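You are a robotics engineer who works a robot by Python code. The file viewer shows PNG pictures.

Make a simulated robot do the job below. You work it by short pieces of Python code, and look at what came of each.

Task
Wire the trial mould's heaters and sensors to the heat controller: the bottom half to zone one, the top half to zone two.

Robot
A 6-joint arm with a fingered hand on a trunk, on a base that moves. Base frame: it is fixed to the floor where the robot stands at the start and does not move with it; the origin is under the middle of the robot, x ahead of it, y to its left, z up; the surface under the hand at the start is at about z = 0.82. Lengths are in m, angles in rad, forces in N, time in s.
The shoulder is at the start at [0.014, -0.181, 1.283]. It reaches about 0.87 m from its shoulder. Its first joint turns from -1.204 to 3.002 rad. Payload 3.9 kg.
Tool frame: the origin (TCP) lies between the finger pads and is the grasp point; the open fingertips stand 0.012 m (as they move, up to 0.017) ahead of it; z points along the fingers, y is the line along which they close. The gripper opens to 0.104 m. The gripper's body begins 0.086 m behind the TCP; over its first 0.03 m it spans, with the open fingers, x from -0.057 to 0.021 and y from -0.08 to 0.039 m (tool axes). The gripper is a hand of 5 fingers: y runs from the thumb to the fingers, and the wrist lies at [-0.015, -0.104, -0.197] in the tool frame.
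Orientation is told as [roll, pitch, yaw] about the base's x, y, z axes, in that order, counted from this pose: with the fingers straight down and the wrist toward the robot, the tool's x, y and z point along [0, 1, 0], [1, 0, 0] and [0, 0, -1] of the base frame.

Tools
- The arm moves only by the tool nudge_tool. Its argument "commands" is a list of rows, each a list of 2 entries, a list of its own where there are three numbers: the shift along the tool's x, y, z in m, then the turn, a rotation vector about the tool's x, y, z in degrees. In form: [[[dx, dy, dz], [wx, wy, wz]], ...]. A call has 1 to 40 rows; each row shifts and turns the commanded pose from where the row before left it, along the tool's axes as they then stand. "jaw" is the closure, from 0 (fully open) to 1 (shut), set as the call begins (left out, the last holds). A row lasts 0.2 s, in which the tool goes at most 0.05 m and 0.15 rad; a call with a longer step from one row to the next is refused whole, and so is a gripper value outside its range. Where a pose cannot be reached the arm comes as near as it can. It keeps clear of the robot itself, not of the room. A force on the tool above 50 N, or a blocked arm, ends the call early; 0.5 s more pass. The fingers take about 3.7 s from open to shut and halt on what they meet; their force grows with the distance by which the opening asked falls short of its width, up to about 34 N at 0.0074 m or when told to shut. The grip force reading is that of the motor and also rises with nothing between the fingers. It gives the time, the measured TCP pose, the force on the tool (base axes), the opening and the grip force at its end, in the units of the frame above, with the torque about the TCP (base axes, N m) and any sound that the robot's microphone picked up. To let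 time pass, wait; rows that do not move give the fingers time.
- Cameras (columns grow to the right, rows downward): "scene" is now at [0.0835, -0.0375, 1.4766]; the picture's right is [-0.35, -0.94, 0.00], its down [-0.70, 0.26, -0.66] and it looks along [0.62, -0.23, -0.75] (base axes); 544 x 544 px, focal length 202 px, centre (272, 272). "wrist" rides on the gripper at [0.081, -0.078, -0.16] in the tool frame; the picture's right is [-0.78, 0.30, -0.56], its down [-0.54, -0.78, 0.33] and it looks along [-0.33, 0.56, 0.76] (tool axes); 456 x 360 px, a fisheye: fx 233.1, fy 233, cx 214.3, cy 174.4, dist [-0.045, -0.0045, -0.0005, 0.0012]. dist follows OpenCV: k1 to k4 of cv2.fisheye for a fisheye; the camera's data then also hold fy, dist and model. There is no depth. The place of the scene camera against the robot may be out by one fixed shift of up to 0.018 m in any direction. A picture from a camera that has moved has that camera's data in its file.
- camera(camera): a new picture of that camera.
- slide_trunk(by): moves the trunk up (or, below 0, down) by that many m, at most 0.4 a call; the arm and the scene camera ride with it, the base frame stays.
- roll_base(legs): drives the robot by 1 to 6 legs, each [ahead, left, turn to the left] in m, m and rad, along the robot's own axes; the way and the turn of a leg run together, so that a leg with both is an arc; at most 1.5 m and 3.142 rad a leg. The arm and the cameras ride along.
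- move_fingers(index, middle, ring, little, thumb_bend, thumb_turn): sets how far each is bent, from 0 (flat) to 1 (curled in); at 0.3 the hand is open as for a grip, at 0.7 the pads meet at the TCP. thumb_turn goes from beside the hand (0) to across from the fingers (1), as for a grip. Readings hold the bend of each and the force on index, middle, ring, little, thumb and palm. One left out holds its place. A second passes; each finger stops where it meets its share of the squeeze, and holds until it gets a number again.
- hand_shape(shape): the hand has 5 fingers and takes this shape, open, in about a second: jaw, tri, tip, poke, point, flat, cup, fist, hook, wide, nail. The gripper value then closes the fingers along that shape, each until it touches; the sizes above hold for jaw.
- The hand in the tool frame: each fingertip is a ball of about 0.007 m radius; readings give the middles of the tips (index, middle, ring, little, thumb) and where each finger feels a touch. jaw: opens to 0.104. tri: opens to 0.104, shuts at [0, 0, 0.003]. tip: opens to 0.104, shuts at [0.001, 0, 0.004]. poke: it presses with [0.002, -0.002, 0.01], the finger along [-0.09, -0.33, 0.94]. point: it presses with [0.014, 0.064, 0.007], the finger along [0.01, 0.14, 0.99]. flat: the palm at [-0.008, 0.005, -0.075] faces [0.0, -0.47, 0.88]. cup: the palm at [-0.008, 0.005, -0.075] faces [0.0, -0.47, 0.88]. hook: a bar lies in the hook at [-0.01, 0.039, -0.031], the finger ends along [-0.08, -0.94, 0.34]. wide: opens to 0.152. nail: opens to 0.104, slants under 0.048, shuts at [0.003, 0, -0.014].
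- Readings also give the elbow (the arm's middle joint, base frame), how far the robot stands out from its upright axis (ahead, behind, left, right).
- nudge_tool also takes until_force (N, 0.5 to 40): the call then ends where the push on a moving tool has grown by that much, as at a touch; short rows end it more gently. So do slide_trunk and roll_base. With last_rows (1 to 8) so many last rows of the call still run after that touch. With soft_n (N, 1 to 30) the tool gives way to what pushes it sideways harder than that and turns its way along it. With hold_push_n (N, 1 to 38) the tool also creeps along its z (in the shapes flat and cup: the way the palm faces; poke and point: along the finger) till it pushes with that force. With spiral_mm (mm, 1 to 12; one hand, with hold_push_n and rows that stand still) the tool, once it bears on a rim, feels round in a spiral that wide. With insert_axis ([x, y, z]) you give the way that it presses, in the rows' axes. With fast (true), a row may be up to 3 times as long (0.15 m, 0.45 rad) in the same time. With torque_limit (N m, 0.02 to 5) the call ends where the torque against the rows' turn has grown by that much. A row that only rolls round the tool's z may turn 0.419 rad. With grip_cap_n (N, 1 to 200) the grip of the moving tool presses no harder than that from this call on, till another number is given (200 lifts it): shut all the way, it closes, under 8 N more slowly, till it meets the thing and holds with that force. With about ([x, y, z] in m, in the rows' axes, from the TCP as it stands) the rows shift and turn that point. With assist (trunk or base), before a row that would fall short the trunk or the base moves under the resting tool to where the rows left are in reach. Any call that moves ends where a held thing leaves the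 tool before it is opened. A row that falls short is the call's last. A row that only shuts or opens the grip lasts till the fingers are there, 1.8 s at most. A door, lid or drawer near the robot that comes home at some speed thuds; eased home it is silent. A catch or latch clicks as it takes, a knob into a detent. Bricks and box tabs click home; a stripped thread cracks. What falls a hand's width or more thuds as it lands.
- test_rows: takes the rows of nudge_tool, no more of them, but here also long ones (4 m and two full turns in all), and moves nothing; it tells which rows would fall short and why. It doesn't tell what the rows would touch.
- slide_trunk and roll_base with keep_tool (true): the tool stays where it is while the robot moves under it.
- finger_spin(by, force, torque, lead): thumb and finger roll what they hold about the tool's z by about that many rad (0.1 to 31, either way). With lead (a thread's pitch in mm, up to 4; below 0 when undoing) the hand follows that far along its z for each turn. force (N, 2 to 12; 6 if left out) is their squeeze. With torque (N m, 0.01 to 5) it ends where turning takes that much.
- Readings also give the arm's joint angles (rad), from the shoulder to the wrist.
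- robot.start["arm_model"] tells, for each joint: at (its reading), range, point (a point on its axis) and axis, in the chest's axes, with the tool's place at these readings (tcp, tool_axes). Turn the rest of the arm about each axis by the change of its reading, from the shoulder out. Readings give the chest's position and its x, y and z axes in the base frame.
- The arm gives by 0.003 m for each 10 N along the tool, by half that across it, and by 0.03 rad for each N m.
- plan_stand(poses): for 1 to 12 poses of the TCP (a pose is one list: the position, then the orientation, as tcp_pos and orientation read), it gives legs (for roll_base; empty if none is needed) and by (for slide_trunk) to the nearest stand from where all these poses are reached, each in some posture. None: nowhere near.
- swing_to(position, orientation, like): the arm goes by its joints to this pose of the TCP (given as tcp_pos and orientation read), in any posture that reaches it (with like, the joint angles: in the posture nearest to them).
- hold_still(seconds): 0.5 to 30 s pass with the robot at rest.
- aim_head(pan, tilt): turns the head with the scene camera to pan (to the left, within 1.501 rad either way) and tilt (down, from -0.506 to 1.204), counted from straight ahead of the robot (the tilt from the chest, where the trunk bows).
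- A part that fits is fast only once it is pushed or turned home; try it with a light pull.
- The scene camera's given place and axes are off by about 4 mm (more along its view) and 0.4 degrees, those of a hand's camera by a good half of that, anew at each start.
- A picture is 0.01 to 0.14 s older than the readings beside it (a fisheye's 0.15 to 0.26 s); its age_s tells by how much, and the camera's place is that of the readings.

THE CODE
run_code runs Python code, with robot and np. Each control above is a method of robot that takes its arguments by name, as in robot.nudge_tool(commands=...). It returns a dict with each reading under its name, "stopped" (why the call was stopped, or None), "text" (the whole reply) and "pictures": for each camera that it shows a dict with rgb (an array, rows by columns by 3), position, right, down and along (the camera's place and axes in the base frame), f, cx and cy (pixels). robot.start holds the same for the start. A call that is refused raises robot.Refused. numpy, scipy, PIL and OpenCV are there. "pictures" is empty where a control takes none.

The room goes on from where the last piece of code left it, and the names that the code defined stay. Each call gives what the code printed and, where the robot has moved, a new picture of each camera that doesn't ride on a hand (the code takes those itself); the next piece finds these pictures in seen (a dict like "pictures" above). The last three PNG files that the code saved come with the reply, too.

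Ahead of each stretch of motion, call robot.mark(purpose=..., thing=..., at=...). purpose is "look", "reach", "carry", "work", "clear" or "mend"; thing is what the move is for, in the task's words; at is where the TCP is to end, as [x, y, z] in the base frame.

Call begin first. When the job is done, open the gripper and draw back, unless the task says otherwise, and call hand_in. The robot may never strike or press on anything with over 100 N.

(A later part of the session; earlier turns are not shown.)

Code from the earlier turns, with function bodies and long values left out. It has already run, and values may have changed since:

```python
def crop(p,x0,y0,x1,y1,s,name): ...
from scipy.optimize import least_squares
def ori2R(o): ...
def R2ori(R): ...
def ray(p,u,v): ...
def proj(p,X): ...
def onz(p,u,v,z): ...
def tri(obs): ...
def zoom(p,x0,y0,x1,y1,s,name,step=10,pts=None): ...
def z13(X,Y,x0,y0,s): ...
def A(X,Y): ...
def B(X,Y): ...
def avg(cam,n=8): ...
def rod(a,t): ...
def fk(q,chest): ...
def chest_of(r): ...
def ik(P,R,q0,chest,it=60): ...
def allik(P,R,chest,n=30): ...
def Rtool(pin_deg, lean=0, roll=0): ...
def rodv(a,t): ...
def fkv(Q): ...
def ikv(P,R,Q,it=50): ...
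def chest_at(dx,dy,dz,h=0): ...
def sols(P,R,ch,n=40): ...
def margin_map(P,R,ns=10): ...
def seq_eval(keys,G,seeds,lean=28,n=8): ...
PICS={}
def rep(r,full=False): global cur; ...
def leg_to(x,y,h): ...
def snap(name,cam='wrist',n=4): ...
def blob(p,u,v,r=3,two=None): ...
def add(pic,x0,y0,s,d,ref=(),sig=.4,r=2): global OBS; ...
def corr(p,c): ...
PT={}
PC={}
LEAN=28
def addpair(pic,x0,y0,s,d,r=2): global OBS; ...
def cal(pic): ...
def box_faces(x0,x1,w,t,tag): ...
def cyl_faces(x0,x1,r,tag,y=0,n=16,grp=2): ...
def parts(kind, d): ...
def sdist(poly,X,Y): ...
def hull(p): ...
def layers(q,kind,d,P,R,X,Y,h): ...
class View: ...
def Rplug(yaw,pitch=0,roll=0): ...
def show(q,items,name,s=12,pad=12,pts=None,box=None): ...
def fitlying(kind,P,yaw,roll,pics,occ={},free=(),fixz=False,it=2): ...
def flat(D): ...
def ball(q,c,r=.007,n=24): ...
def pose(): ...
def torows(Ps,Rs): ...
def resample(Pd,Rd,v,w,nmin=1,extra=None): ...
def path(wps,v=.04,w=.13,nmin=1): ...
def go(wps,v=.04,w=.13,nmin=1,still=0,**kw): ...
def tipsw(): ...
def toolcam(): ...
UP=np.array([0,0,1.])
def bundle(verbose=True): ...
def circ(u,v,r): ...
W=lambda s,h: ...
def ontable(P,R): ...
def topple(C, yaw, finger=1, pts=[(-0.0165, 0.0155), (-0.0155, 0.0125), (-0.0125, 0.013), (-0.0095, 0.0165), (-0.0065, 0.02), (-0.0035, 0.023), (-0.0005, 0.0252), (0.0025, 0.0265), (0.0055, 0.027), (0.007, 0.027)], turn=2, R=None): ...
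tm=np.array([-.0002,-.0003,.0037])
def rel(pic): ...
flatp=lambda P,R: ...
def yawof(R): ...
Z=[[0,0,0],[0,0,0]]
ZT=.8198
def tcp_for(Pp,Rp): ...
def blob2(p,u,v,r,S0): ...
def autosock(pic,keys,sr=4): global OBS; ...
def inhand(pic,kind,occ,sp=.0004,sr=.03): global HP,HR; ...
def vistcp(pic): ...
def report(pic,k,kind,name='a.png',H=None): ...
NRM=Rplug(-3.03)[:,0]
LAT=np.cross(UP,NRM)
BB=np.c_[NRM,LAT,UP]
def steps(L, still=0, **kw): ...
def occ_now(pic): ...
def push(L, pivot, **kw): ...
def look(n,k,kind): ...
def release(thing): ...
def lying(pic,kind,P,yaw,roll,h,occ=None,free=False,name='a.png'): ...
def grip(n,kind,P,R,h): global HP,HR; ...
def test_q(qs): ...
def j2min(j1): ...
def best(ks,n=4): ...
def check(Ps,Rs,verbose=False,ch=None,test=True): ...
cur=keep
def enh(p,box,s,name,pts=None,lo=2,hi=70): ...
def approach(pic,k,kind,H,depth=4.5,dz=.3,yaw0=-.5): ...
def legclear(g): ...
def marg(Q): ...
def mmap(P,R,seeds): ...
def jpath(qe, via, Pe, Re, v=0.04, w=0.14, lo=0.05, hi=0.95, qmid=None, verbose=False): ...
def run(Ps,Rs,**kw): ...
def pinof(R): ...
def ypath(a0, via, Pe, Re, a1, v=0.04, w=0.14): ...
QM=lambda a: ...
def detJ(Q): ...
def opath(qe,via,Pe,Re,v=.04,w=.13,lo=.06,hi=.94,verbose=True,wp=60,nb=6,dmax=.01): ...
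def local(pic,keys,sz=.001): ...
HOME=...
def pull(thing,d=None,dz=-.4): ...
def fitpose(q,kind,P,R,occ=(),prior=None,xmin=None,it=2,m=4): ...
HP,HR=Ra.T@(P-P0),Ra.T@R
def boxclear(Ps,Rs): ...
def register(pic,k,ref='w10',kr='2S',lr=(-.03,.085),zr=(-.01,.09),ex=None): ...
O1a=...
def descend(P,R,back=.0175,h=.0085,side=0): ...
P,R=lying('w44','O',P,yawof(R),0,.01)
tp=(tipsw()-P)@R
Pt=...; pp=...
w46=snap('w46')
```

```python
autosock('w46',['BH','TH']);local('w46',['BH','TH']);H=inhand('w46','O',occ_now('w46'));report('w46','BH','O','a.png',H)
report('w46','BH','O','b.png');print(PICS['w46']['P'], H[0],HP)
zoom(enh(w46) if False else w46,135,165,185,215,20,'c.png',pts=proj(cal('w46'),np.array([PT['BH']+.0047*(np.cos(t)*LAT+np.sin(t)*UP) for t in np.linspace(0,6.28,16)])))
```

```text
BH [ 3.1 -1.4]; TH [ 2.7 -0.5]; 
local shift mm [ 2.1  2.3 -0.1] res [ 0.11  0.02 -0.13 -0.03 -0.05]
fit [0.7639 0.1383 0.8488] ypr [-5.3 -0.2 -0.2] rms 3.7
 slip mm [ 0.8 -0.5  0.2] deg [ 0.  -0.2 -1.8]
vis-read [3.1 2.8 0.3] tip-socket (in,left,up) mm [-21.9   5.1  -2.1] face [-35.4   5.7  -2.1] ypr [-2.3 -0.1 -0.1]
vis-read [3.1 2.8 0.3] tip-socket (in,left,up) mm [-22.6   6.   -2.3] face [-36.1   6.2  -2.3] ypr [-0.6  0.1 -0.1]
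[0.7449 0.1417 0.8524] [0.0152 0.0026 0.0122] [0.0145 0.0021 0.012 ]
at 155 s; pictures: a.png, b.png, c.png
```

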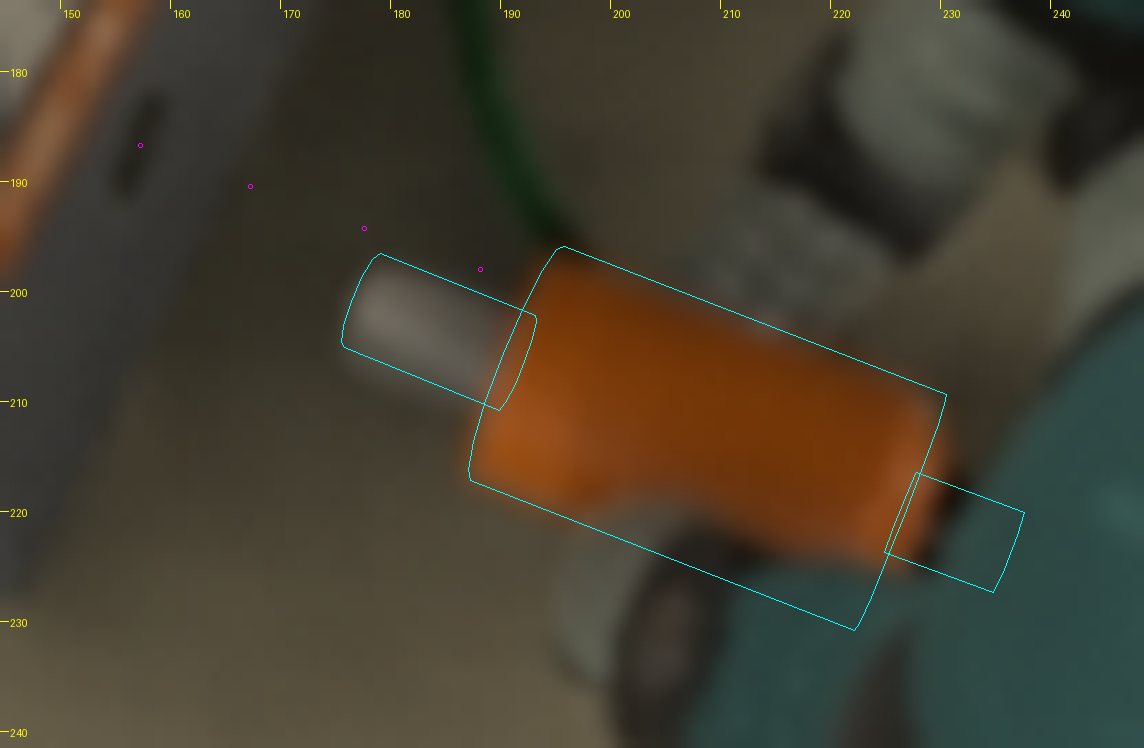

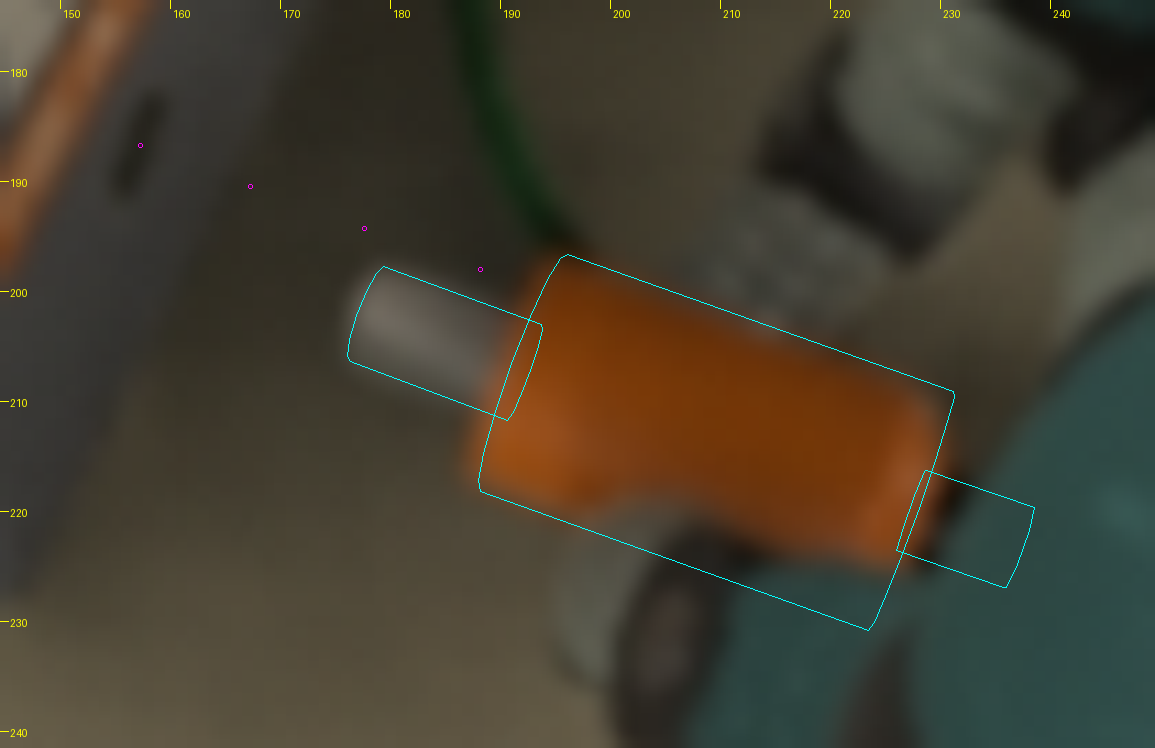

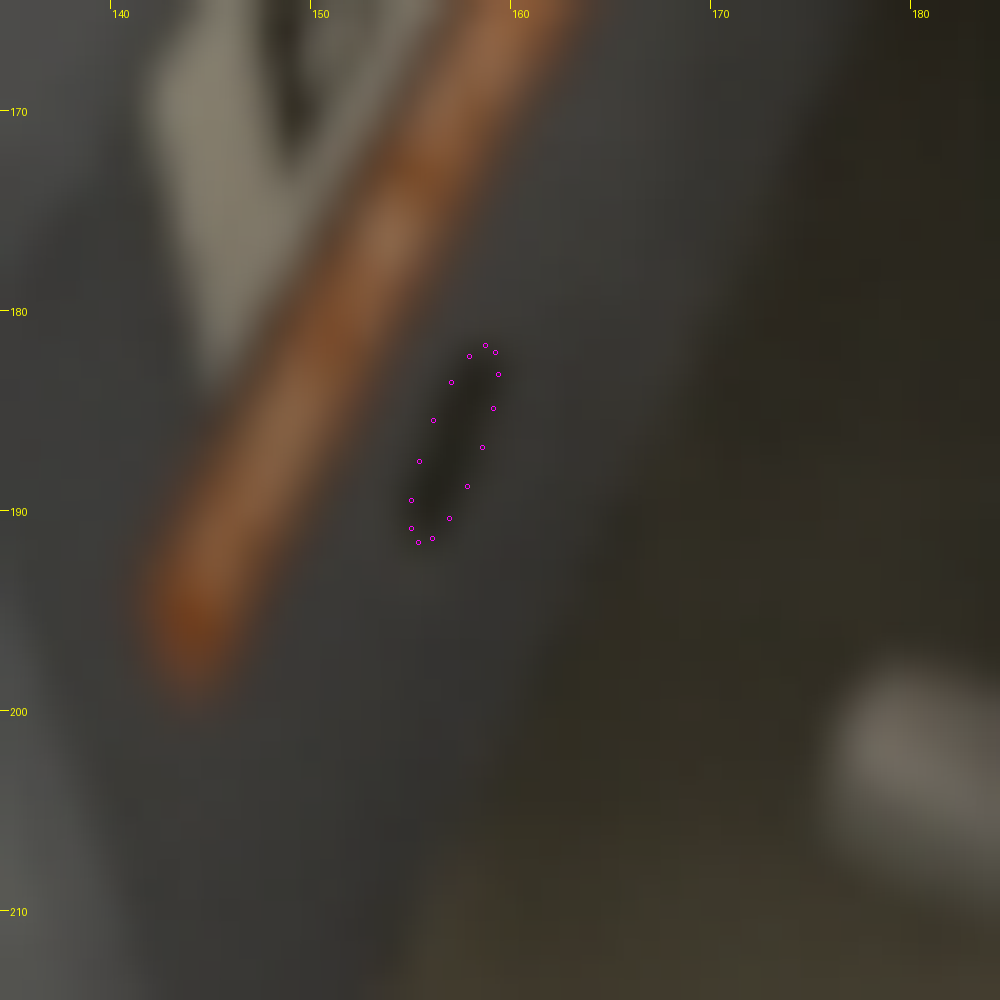

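```python
H=(H[0]+H[1]@np.array([0,.0003,0]),H[1])
robot.mark(purpose='work',thing='push the heater plug into the BOTTOM half heater socket',at=(pose()[0]+.035*NRM-.005*LAT+.002*UP).tolist())
approach('w46','BH','O',H,dz=.4)
w47=snap('w47');zoom(w47,140,160,250,260,10,'b.png')
autosock('w47',['TH']);local('w47',['TH']);H=inhand('w47','O',occ_now('w47'));report('w47','BH','O','a.png',H)
```

```text
t 157.2 stop None P [0.7702, 0.1342, 0.8545] o [0.482, 0.0, -1.585] F [-1.7, 0.7, -0.9] M [-0.04, -0.03, 0.02] w 0.0162 g 15.4 ff [14.1, 0.0, 0.0, 0.0, 14.4, 0.0] q [0.36, 0.241, 0.0, 1.051, -0.567, -1.47, 2.396] {'touch': [[0.0013, 0.0109, 0.0041], None, None, None, [0.002, -0.008, 0.0016]], "joints allow a turn about the tool's z of": [0.873, -1.92]}
   planned [26.3 -6.5  2.5] moved [25.7 -6.2  2.1]
TH [ 4.  -1.1]; 
local shift mm [3.1 4.7 0. ] res [-0. -0.  0.]
fit [0.7892 0.1316 0.85  ] ypr [-2.7  2.  -0. ] rms 4.2
 slip mm [ 0.7 -0.2 -0.6] deg [ 0.   1.7 -0.7]
vis-read [ 2.   3.9 -0.1] tip-socket (in,left,up) mm [ 2.6  1.4 -1.8] face [-10.9   1.3  -1.3] ypr [ 0.3  2.  -0.2]
at 157 s; pictures: scene, b.png, a.png
```

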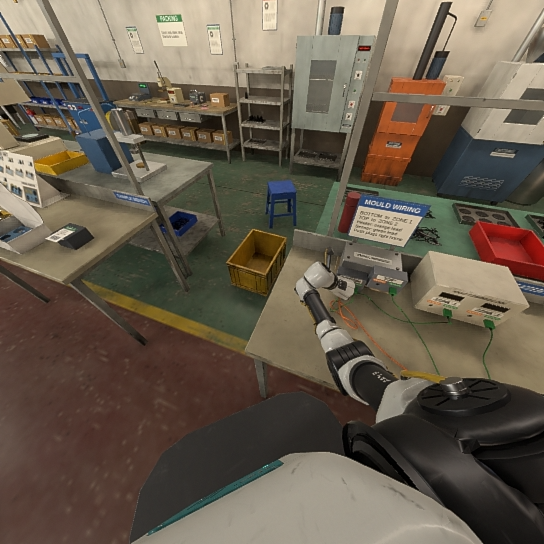

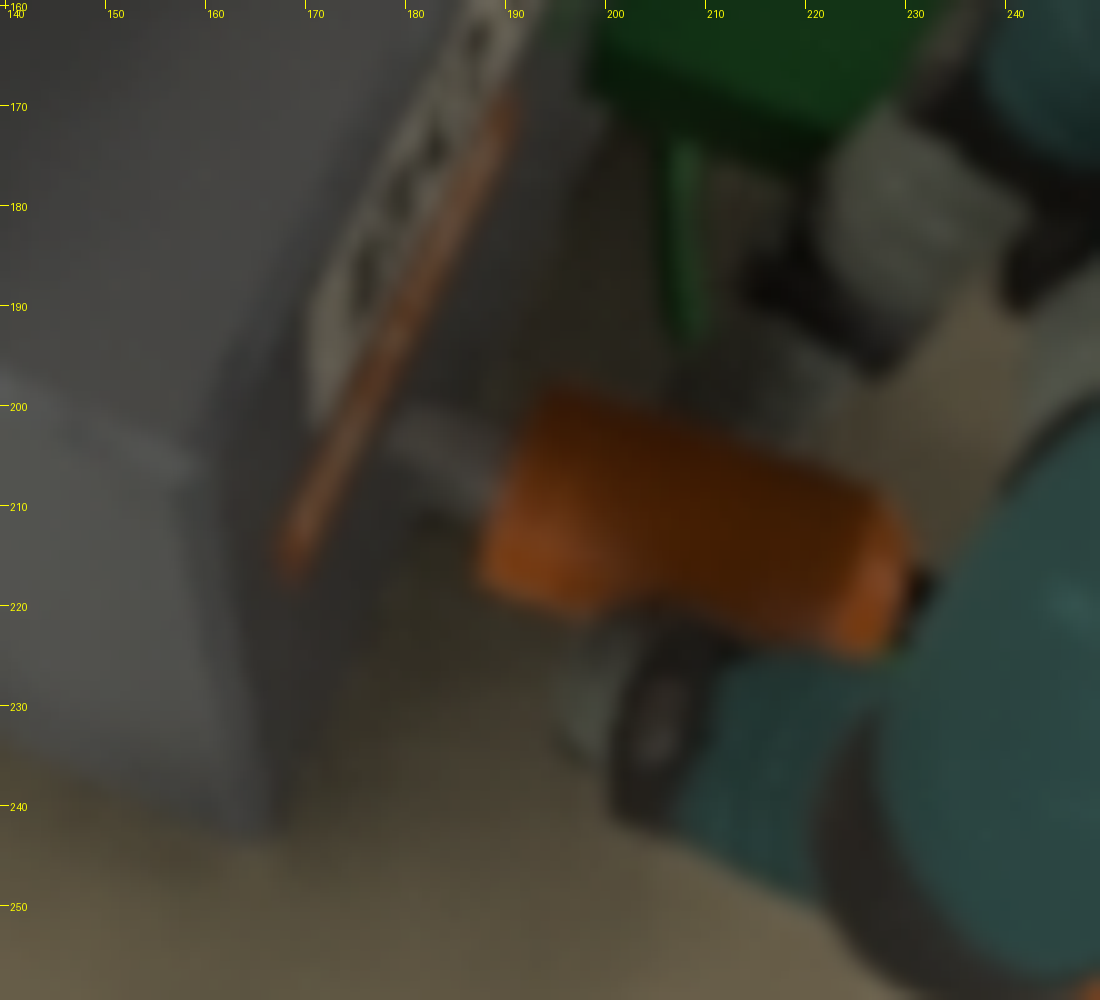

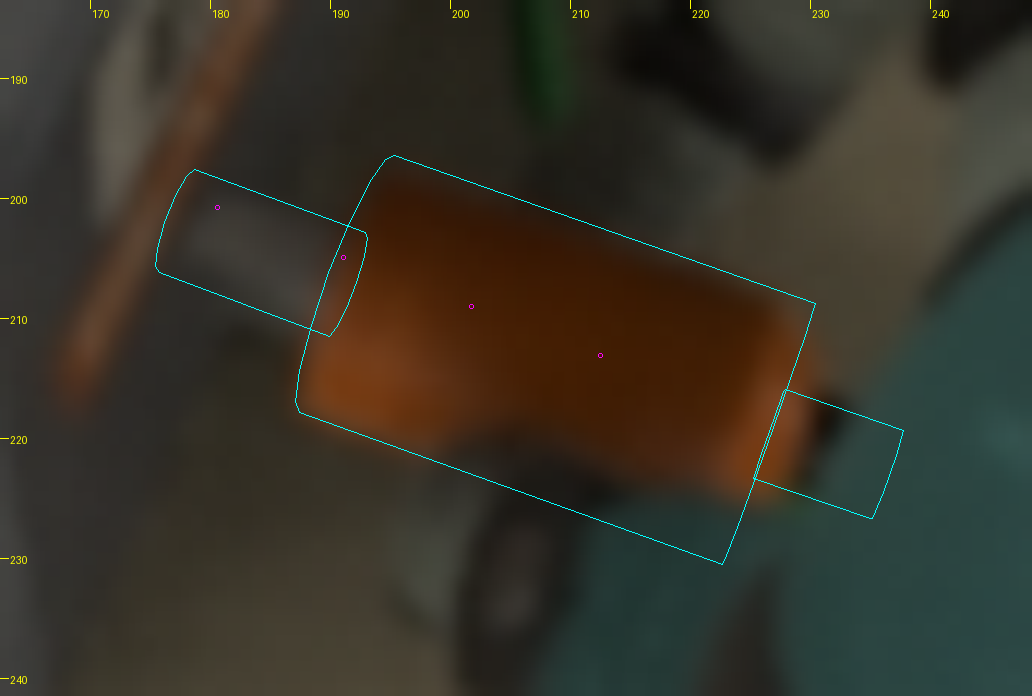

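```python
w47=snap('w47',n=12)
def bright(p,g=2.5): return np.clip(p['rgb'].astype(float)*g,0,255).astype(np.uint8)
PC['w47']=PC['w46'].copy()
zoom(bright(w47,3),155,180,215,250,15,'a.png',pts=proj(cal('w47'),np.array([PT['BH']+.0047*(np.cos(t)*LAT+np.sin(t)*UP) for t in np.linspace(0,6.28,16)])))
for n,uv in (('w46',[(144,228),(132,182.5),(143.8,198)]),('w47',[(166,244),(159.5,207),(168.2,217.5)])):
    print(n,[ (BB.T@(onz(cal(n),*u,z)-PT['BH'])*1000).round(1) for u,z in zip(uv,(.829,.895,.868))])
```

```text
w46 [array([  0.5,  34.4, -22.1]), array([ 4.2, 25.7, 43.9]), array([ 0.4, 22.1, 16.9])]
w47 [array([ -1.7,  33.7, -22.1]), array([ 1.7, 28.2, 43.9]), array([-1.1, 22.9, 16.9])]
at 157 s; pictures: a.png
```

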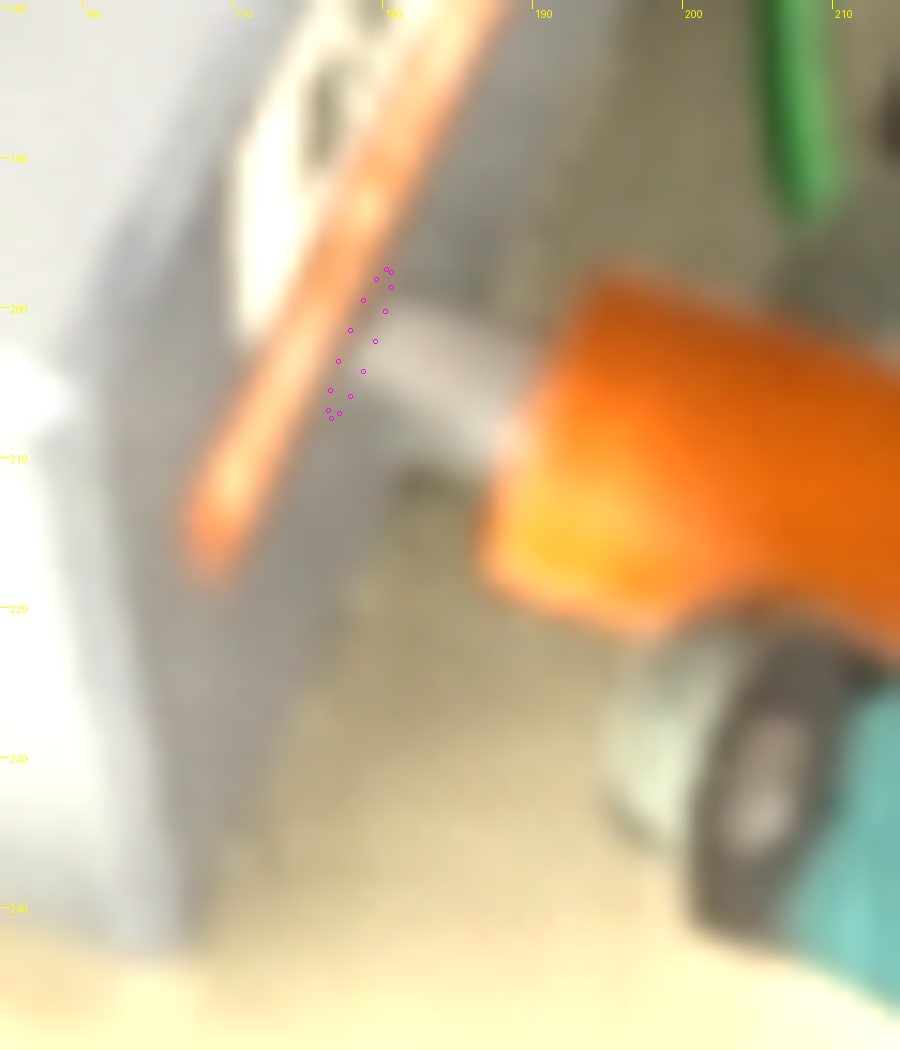

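```python
push(HOME,PT['BH'],until_force=18.);print(cur.get('heard'))
w48=snap('w48');zoom(bright(w48,2),140,160,250,260,10,'b.png')
```

```text
t 159.9 stop stopped in row 11: the force on the tool changed by as much as was asked; the commanded pose now lies on the row's line, as far along as the tool got P [0.7795, 0.136, 0.8567] o [0.476, -0.002, -1.674] F [-7.0, 2.0, 2.8] M [0.01, -0.04, -0.04] w 0.0147 g 34.2 ff [29.1, 0.1, 0.0, 0.0, 30.5, 0.1] q [0.45, 0.236, 0.0, 0.916, -0.569, -1.487, 2.463] {'touch': [[-0.0002, 0.0125, 0.0028], None, None, None, [-0.0019, -0.007, 0.0014]], "joints allow a turn about the tool's z of": [0.698, -2.094], 'stopped in row 11': "the force on the tool changed by as much as was asked; the commanded pose now lies on the row's line, as far along as the tool got"}
   moved [9.2 2.3 2.2] tips [0.0006, 0.0155, 0.0029] [-0.0032, -0.011, 0.0004]
None
at 160 s; pictures: scene, b.png
```

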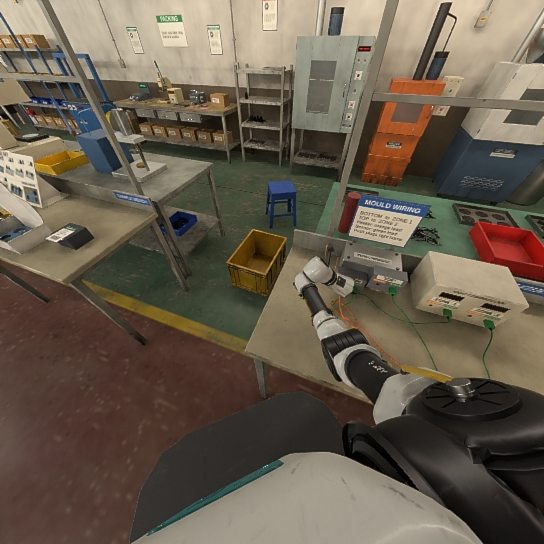

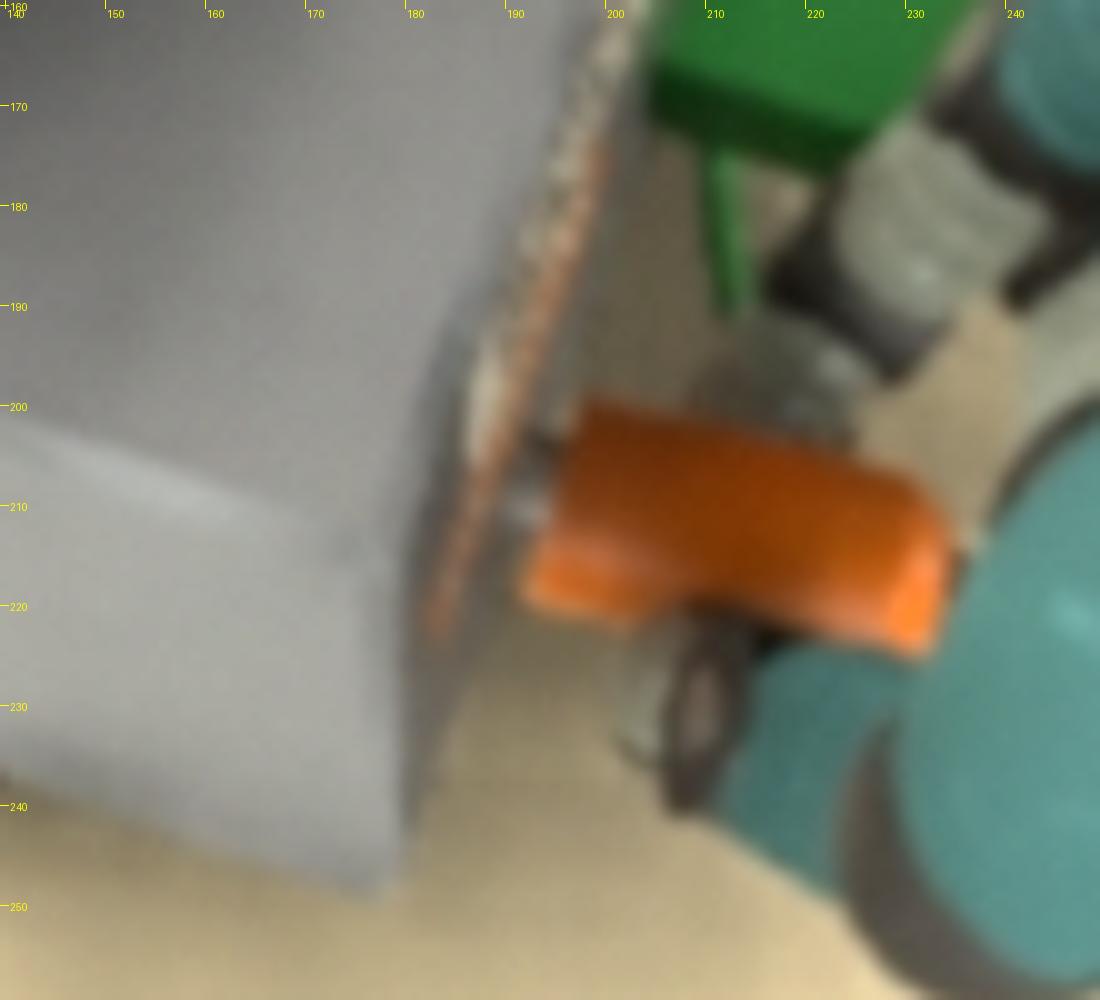

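```python
PC['w48']=PC['w46'].copy()
for n,uv in (('w48',[(178.5,249.5),(177,213),(183,224)]),):
    print(n,[ (BB.T@(onz(cal(n),*u,z)-PT['BH'])*1000).round(1) for u,z in zip(uv,(.829,.895,.868))])
H=inhand('w48','O',occ_now('w48'),sp=.001,sr=.1);report('w48','BH','O','a.png',H)
print(cur['text'])
zoom(w48,0,0,456,360,2,'b.png')
```

```text
w48 [array([  0.6,  34. , -22.1]), array([ 3.8, 26.9, 43.9]), array([ 0.3, 23.1, 16.9])]
fit [0.7934 0.1344 0.8504] ypr [-2.9  5.4  0.1] rms 4.55
 slip mm [-4.4  1.9 -2.3] deg [0.  4.8 4.1]
vis-read [ 3.5  1.  -1.8] tip-socket (in,left,up) mm [ 8.3  1.7 -3.8] face [-5.2  1.7 -2.6] ypr [0.1 5.3 0.1]
t: 159.9
tcp_pos: [0.7795, 0.136, 0.8567]
orientation: [0.476, -0.002, -1.674]
force: [-7.0, 2.0, 2.8]
ft_torque: [0.01, -0.04, -0.04]
gripper_width: 0.0147
grip_force: 34.2
shape: tip
bend: [0.64, 1.0, 1.0, 1.0, 0.65, 1.0]
finger forces: [29.1, 0.1, 0.0, 0.0, 30.5, 0.1]
fingertips: [[0.0006, 0.0155, 0.0029], [-0.0083, -0.0016, -0.0587], [-0.0254, -0.0042, -0.0653], [-0.037, -0.0053, -0.0703], [-0.0032, -0.011, 0.0004]]
touch: [[-0.0002, 0.0125, 0.0028], -, -, -, [-0.0019, -0.007, 0.0014]]
joint angles: [0.45, 0.236, 0.0, 0.916, -0.569, -1.487, 2.463]
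elbow: [0.398, 0.1442, 1.068]
joints allow a turn about the tool's z of: [0.698, -2.094]
trunk travel left (down, up): [-0.447, 0.01]
robot x, y, heading: [0.0978, 0.2384, 0.663]
stands out: [0.509, 0.314, 0.286, 0.53]
chest position: [0.0784, 0.2219, 1.3437]
chest axes: [[0.7883, 0.6153, -0.0009], [-0.6153, 0.7883, 0.0019], [0.0018, -0.0009, 1.0]]
head pan, tilt: [-0.356, 0.831]
stopped in row 11: the force on the tool changed by as much as was asked; the commanded pose now lies on the row's line, as far along as the tool got
at 160 s; pictures: a.png, b.png
```

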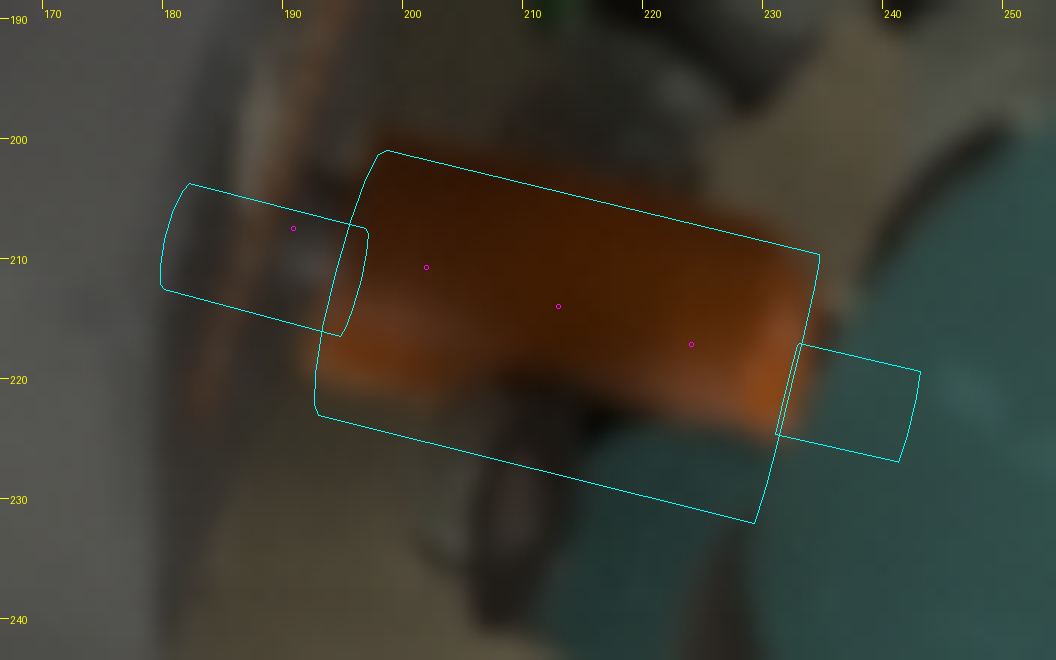

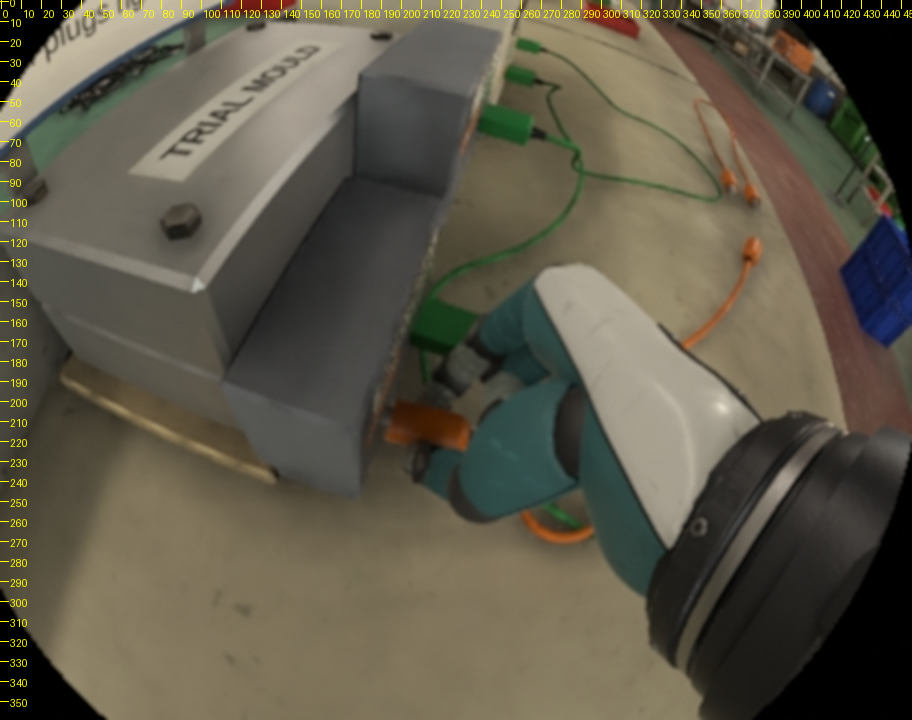

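```python
push([(2.5,0,0,0),(2.5,0,0,0),(2.5,0,0,-.4),(2,0,0,-.4),(2,0,0,-.4),(2,0,0,-.3),(1.5,0,0,0),(1.5,0,0,0),(1,0,0,0)],PT['BH'],until_force=23.);print(cur.get('heard'))
w49=snap('w49');zoom(bright(w49,2),140,160,250,260,10,'b.png')
```

```text
t 162.0 stop None P [0.7892, 0.1357, 0.8564] o [0.474, 0.001, -1.696] F [-23.8, 4.3, 5.4] M [0.08, 0.03, -0.26] w 0.0149 g 33.9 ff [27.9, 0.0, 0.0, 0.0, 32.2, 0.0] q [0.515, 0.239, 0.0, 0.808, -0.569, -1.461, 2.491] {'touch': [[-0.0002, 0.0135, 0.0027], None, None, None, [-0.0095, -0.0052, 0.0004]], "joints allow a turn about the tool's z of": [0.698, -2.094]}
   moved [ 9.7  0.2 -0.3] tips [-0.0001, 0.0156, 0.0049] [-0.0104, -0.0094, 0.0002]
None
at 162 s; pictures: scene, b.png
```

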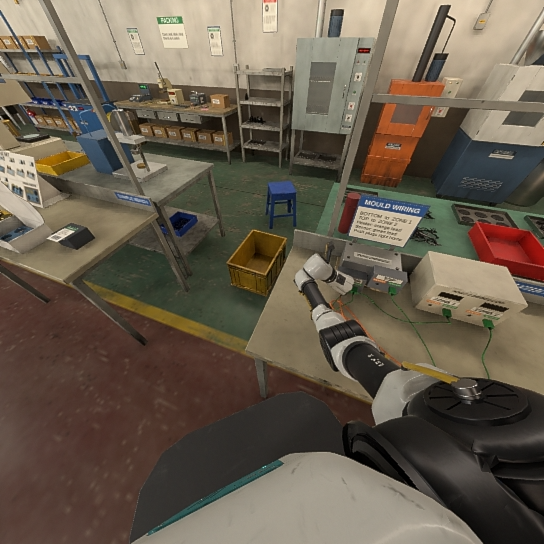

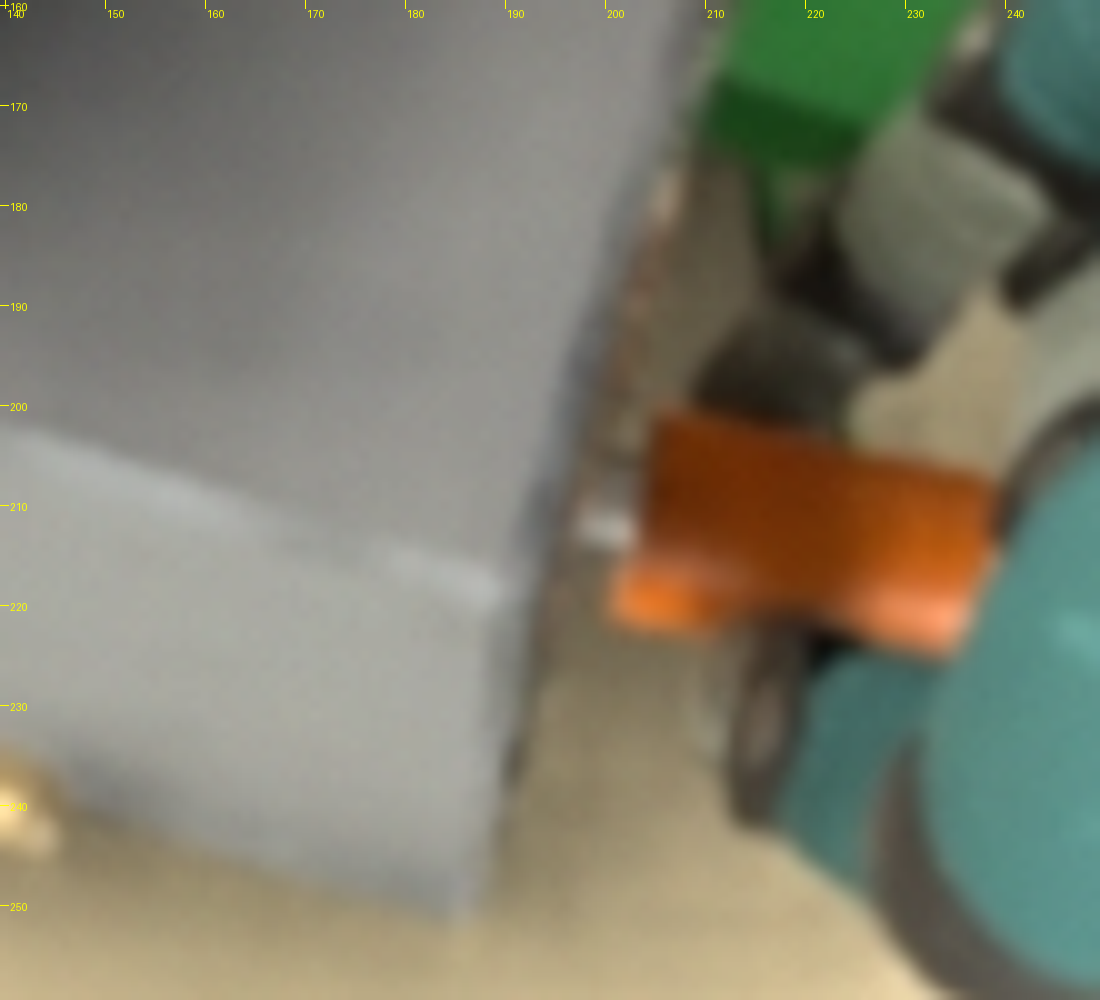

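```python
w49=snap('w49',n=10)
def corners(n,uv):
    X=PT['BH']+np.array([[.5,34.2,-22.1],[4.,26.5,43.9],[.4,22.5,16.9]])[:len(uv)]@BB.T/1000;p=PICS[n];Rc=np.c_[p['right'],p['down'],p['along']]
    def f(x):
        PC[n]=np.r_[0,0,0,Rc.T@(BB@x)];return np.r_[(proj(cal(n),X)-np.array(uv)).ravel(),.35*x[2]/.001]
    o=least_squares(f,[0,0,0.],x_scale=.001);print('shift',(o.x*1000).round(1),f(o.x).round(1))
corners('w49',[(187,251.5),(191.5,219)])
q=dict(cal('w49'));q['rgb']=bright(w49,2.2)
show(q,[('O',PT['BH']-.005*NRM,BB)],'a.png',box=(175,165,255,255))
print(vistcp('w49')[0], BB.T@(tipsw()-PT['BH']).T*1000)
r=robot.hold_still(seconds=.5);rep(r);print(r['fingertips'],r.get('heard'))
```

```text
shift [4.2 1.3 1.9] [ 1.5  1.4 -1.1 -1.1  0.7]
[0.7917 0.1374 0.8583] [[-11.8878 -21.3615]
 [-14.2237  11.5287]
 [  0.8508   0.3562]]
t 162.5 stop None P [0.7895, 0.1357, 0.8564] o [0.474, 0.003, -1.696] F [-23.4, 3.5, 4.9] M [0.09, 0.05, -0.29] w 0.0149 g 34.3 ff [28.0, 0.0, 0.0, 0.0, 32.3, 0.0] q [0.517, 0.239, 0.0, 0.808, -0.569, -1.461, 2.491] {'mean force': [-23.98, 3.13, 4.88], 'touch': [[0.0005, 0.0132, 0.0032], None, None, None, [-0.0093, -0.0057, 0.001]]}
[[-0.0001, 0.0156, 0.0049], [-0.0083, -0.0016, -0.0587], [-0.0254, -0.0042, -0.0653], [-0.037, -0.0053, -0.0703], [-0.0104, -0.0094, 0.0002]] None
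at 163 s; pictures: scene, a.png
```

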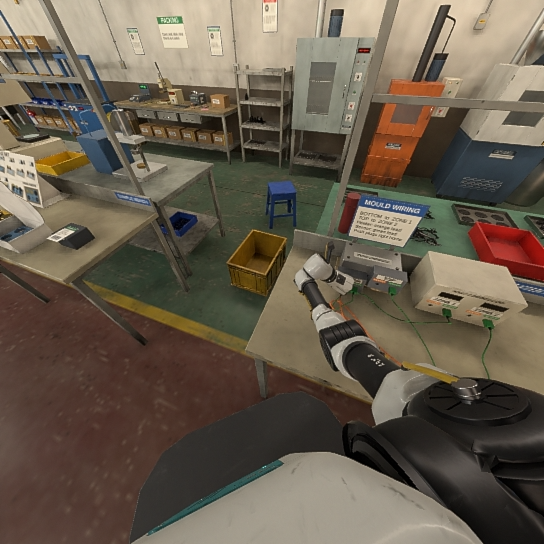

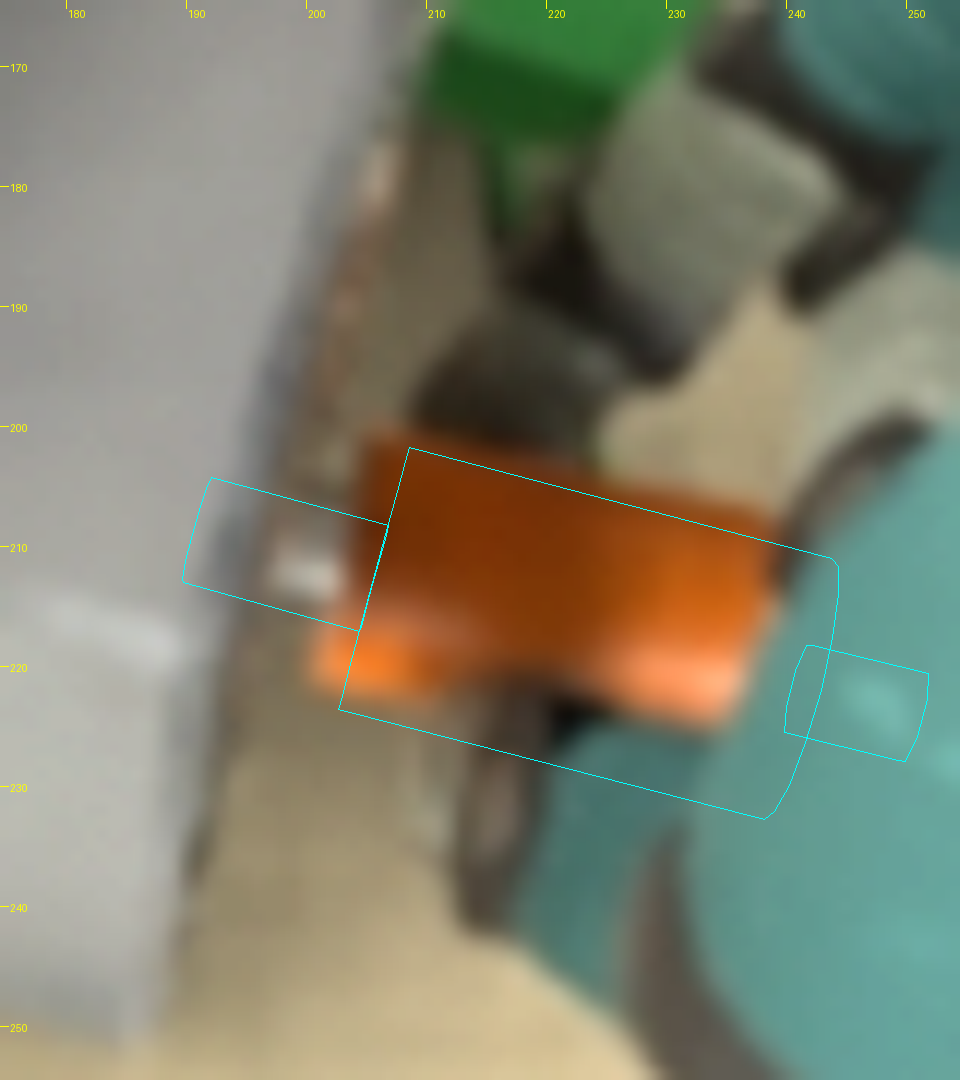

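```python
push([(.3,.8,.3,-1.6)]*5,tipsw().mean(0),until_force=8.);print(cur.get('heard'))
w50=snap('w50');zoom(bright(w50,2),160,160,270,260,10,'b.png')
```

```text
t 164.0 stop None P [0.7919, 0.1363, 0.8557] o [0.475, 0.0, -1.84] F [-20.0, 1.7, 1.7] M [0.05, 0.07, -0.34] w 0.0154 g 34.1 ff [27.5, 0.0, 0.0, 0.0, 30.0, 0.1] q [0.639, 0.227, 0.0, 0.611, -0.576, -1.487, 2.627] {'touch': [[-0.0005, 0.0151, 0.0032], None, None, None, [-0.0112, -0.0003, -0.0009]], "joints allow a turn about the tool's z of": [0.524, -4.712]}
   moved [ 2.4  0.7 -0.7] tips [0.0001, 0.018, 0.0038] [-0.0131, -0.0046, -0.0023]
None
at 164 s; pictures: scene, b.png
```

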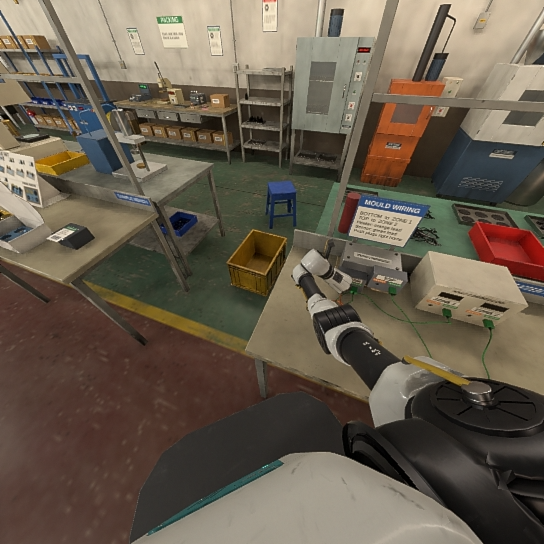

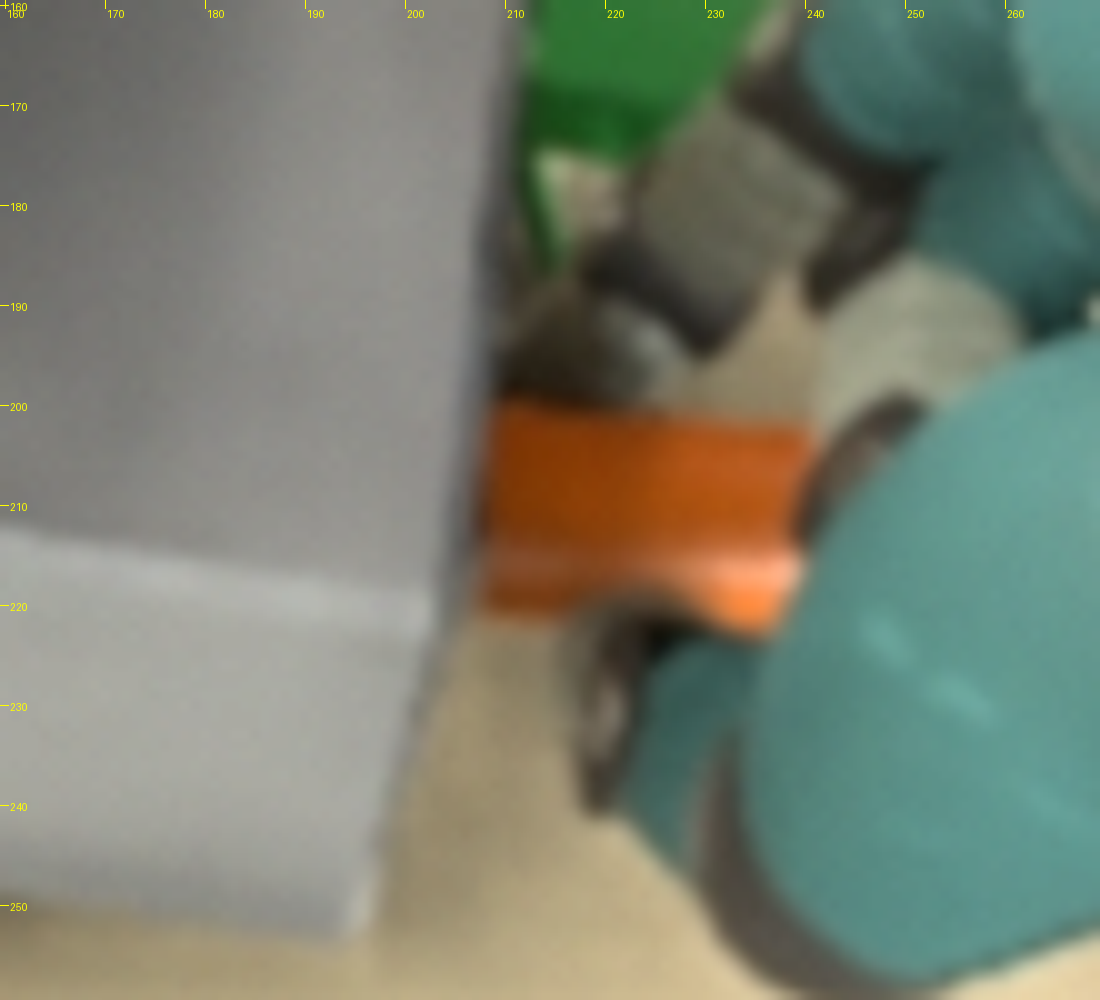

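```python
robot.mark(purpose='work',thing='move the fingertips behind the heater plug to press it home',at=(PT['BH']-.047*NRM+.003*UP).tolist())
steps([(-2,-.8,0),(-2.5,-1.,0),(-2,-.8,0),(-1,-.4,0)],still=0);print(cur['fingertips'])
if cur['force'][0]>-8:
    rep(robot.nudge_tool(commands=[Z],jaw=.72));print(cur['fingertips'])
w51=snap('w51');zoom(bright(w51,2),160,160,270,260,10,'b.png');print(BB.T@(tipsw()-PT['BH']).T*1000)
```

```text
t 165.2 stop None P [0.791, 0.1366, 0.8566] o [0.479, 0.005, -1.835] F [-11.6, 4.2, -0.1] M [0.08, 0.0, -0.25] w 0.0153 g 33.6 ff [26.6, 0.0, 0.0, 0.0, 30.7, 0.0] q [0.609, 0.227, 0.0, 0.665, -0.571, -1.503, 2.618] {'touch': [[-0.0003, 0.0147, 0.0037], None, None, None, [-0.0118, -0.0018, -0.0011]], "joints allow a turn about the tool's z of": [0.524, -5.236]}
   moved [-0.9  0.3  0.9] tips [0.0009, 0.0177, 0.0033] [-0.0116, -0.0067, -0.0007]
[[0.0009, 0.0177, 0.0033], [-0.0083, -0.0016, -0.0587], [-0.0254, -0.0042, -0.0653], [-0.037, -0.0053, -0.0703], [-0.0116, -0.0067, -0.0007]]
[[-12.5948 -20.1236]
 [-15.3001  11.2811]
 [  2.8695   0.7802]]
at 165 s; pictures: scene, b.png
```

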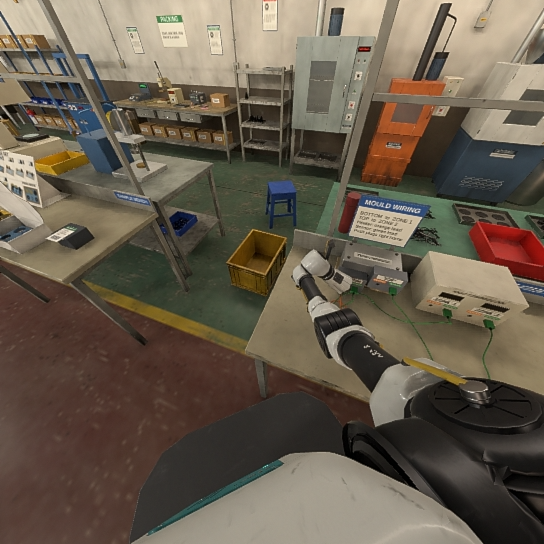

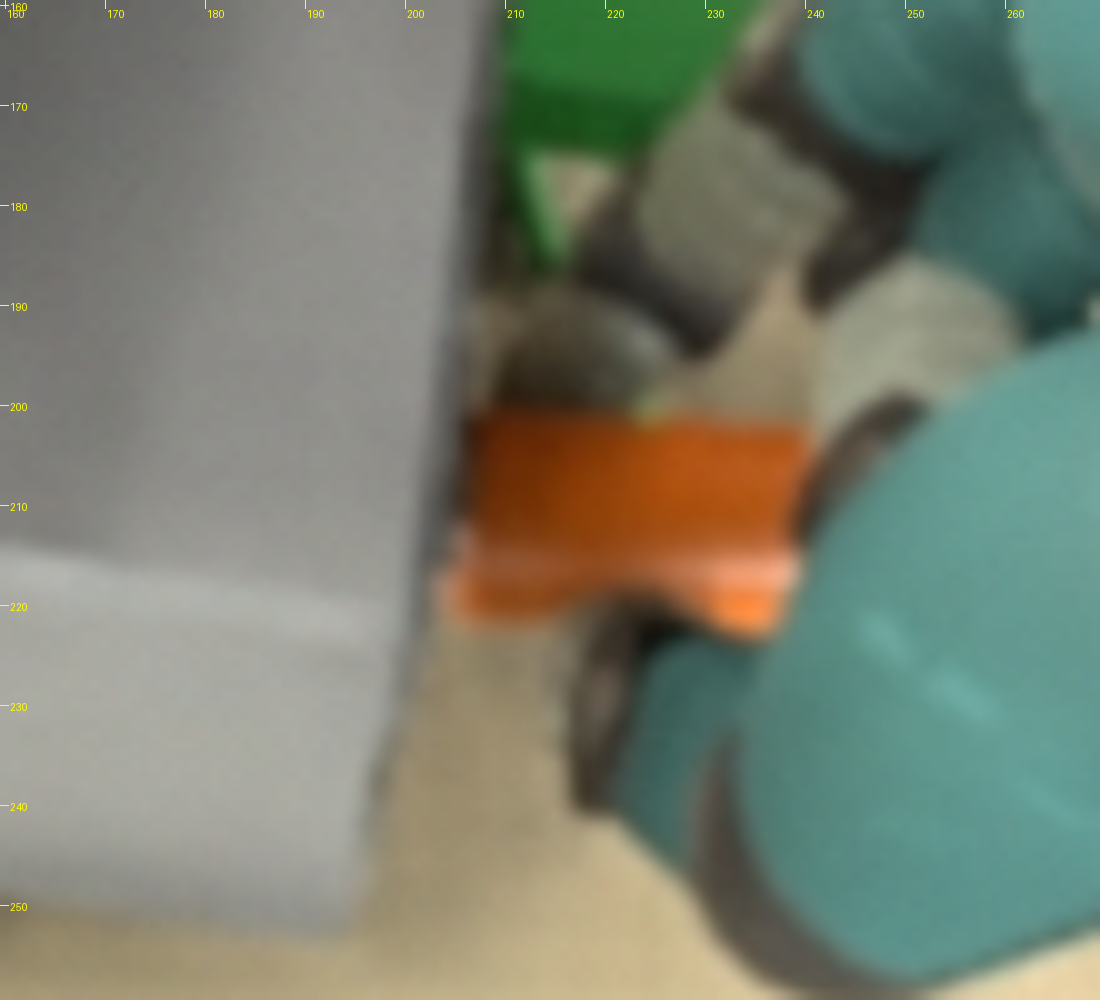

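```python
steps([(-2,0,0),(-2.5,0,0),(-1.5,0,0)],still=0);print(cur['fingertips'])
rep(robot.nudge_tool(commands=[Z],jaw=.72));print(cur['fingertips'])
w51=snap('w51');zoom(bright(w51,2),160,160,270,260,10,'b.png');print(BB.T@(tipsw()-PT['BH']).T*1000)
```

```text
t 166.2 stop None P [0.7873, 0.136, 0.857] o [0.485, 0.007, -1.831] F [-1.5, 2.8, -1.1] M [0.09, -0.05, -0.13] w 0.0153 g 34.0 ff [27.5, 0.1, 0.1, 0.1, 30.6, 0.1] q [0.579, 0.225, 0.0, 0.721, -0.572, -1.518, 2.611] {'touch': [[0.0006, 0.0139, 0.003], None, None, None, [-0.0089, -0.0016, 0.0003]], "joints allow a turn about the tool's z of": [0.524, -5.236]}
   moved [-3.7 -0.8  0.4] tips [0.0009, 0.0177, 0.0033] [-0.0108, -0.006, -0.0008]
[[0.0009, 0.0177, 0.0033], [-0.0083, -0.0016, -0.0587], [-0.0254, -0.0042, -0.0653], [-0.037, -0.0053, -0.0703], [-0.0108, -0.006, -0.0008]]
t 167.6 stop None P [0.7869, 0.1348, 0.8561] o [0.487, 0.003, -1.825] F [-0.4, -0.7, -0.4] M [0.0, 0.0, 0.03] w 0.0302 g 0.1 ff [0.0, 0.0, 0.0, 0.1, 1.2, 0.1] q [0.574, 0.227, 0.0, 0.724, -0.574, -1.518, 2.606] {'mean force': [-0.77, 0.92, 0.14], 'touch': [None, None, None, None, [0.002, -0.0263, 0.0115]], "joints allow a turn about the tool's z of": [0.524, -5.236]}
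[[0.0004, 0.0226, 0.0032], [-0.0083, -0.0044, -0.0479], [-0.0251, -0.0058, -0.057], [-0.0354, -0.0088, -0.0633], [-0.0008, -0.0233, 0.003]]
[[-17.856   -9.8083]
 [-22.0399  23.1648]
 [  2.2632   2.0161]]
at 168 s; pictures: scene, b.png
```

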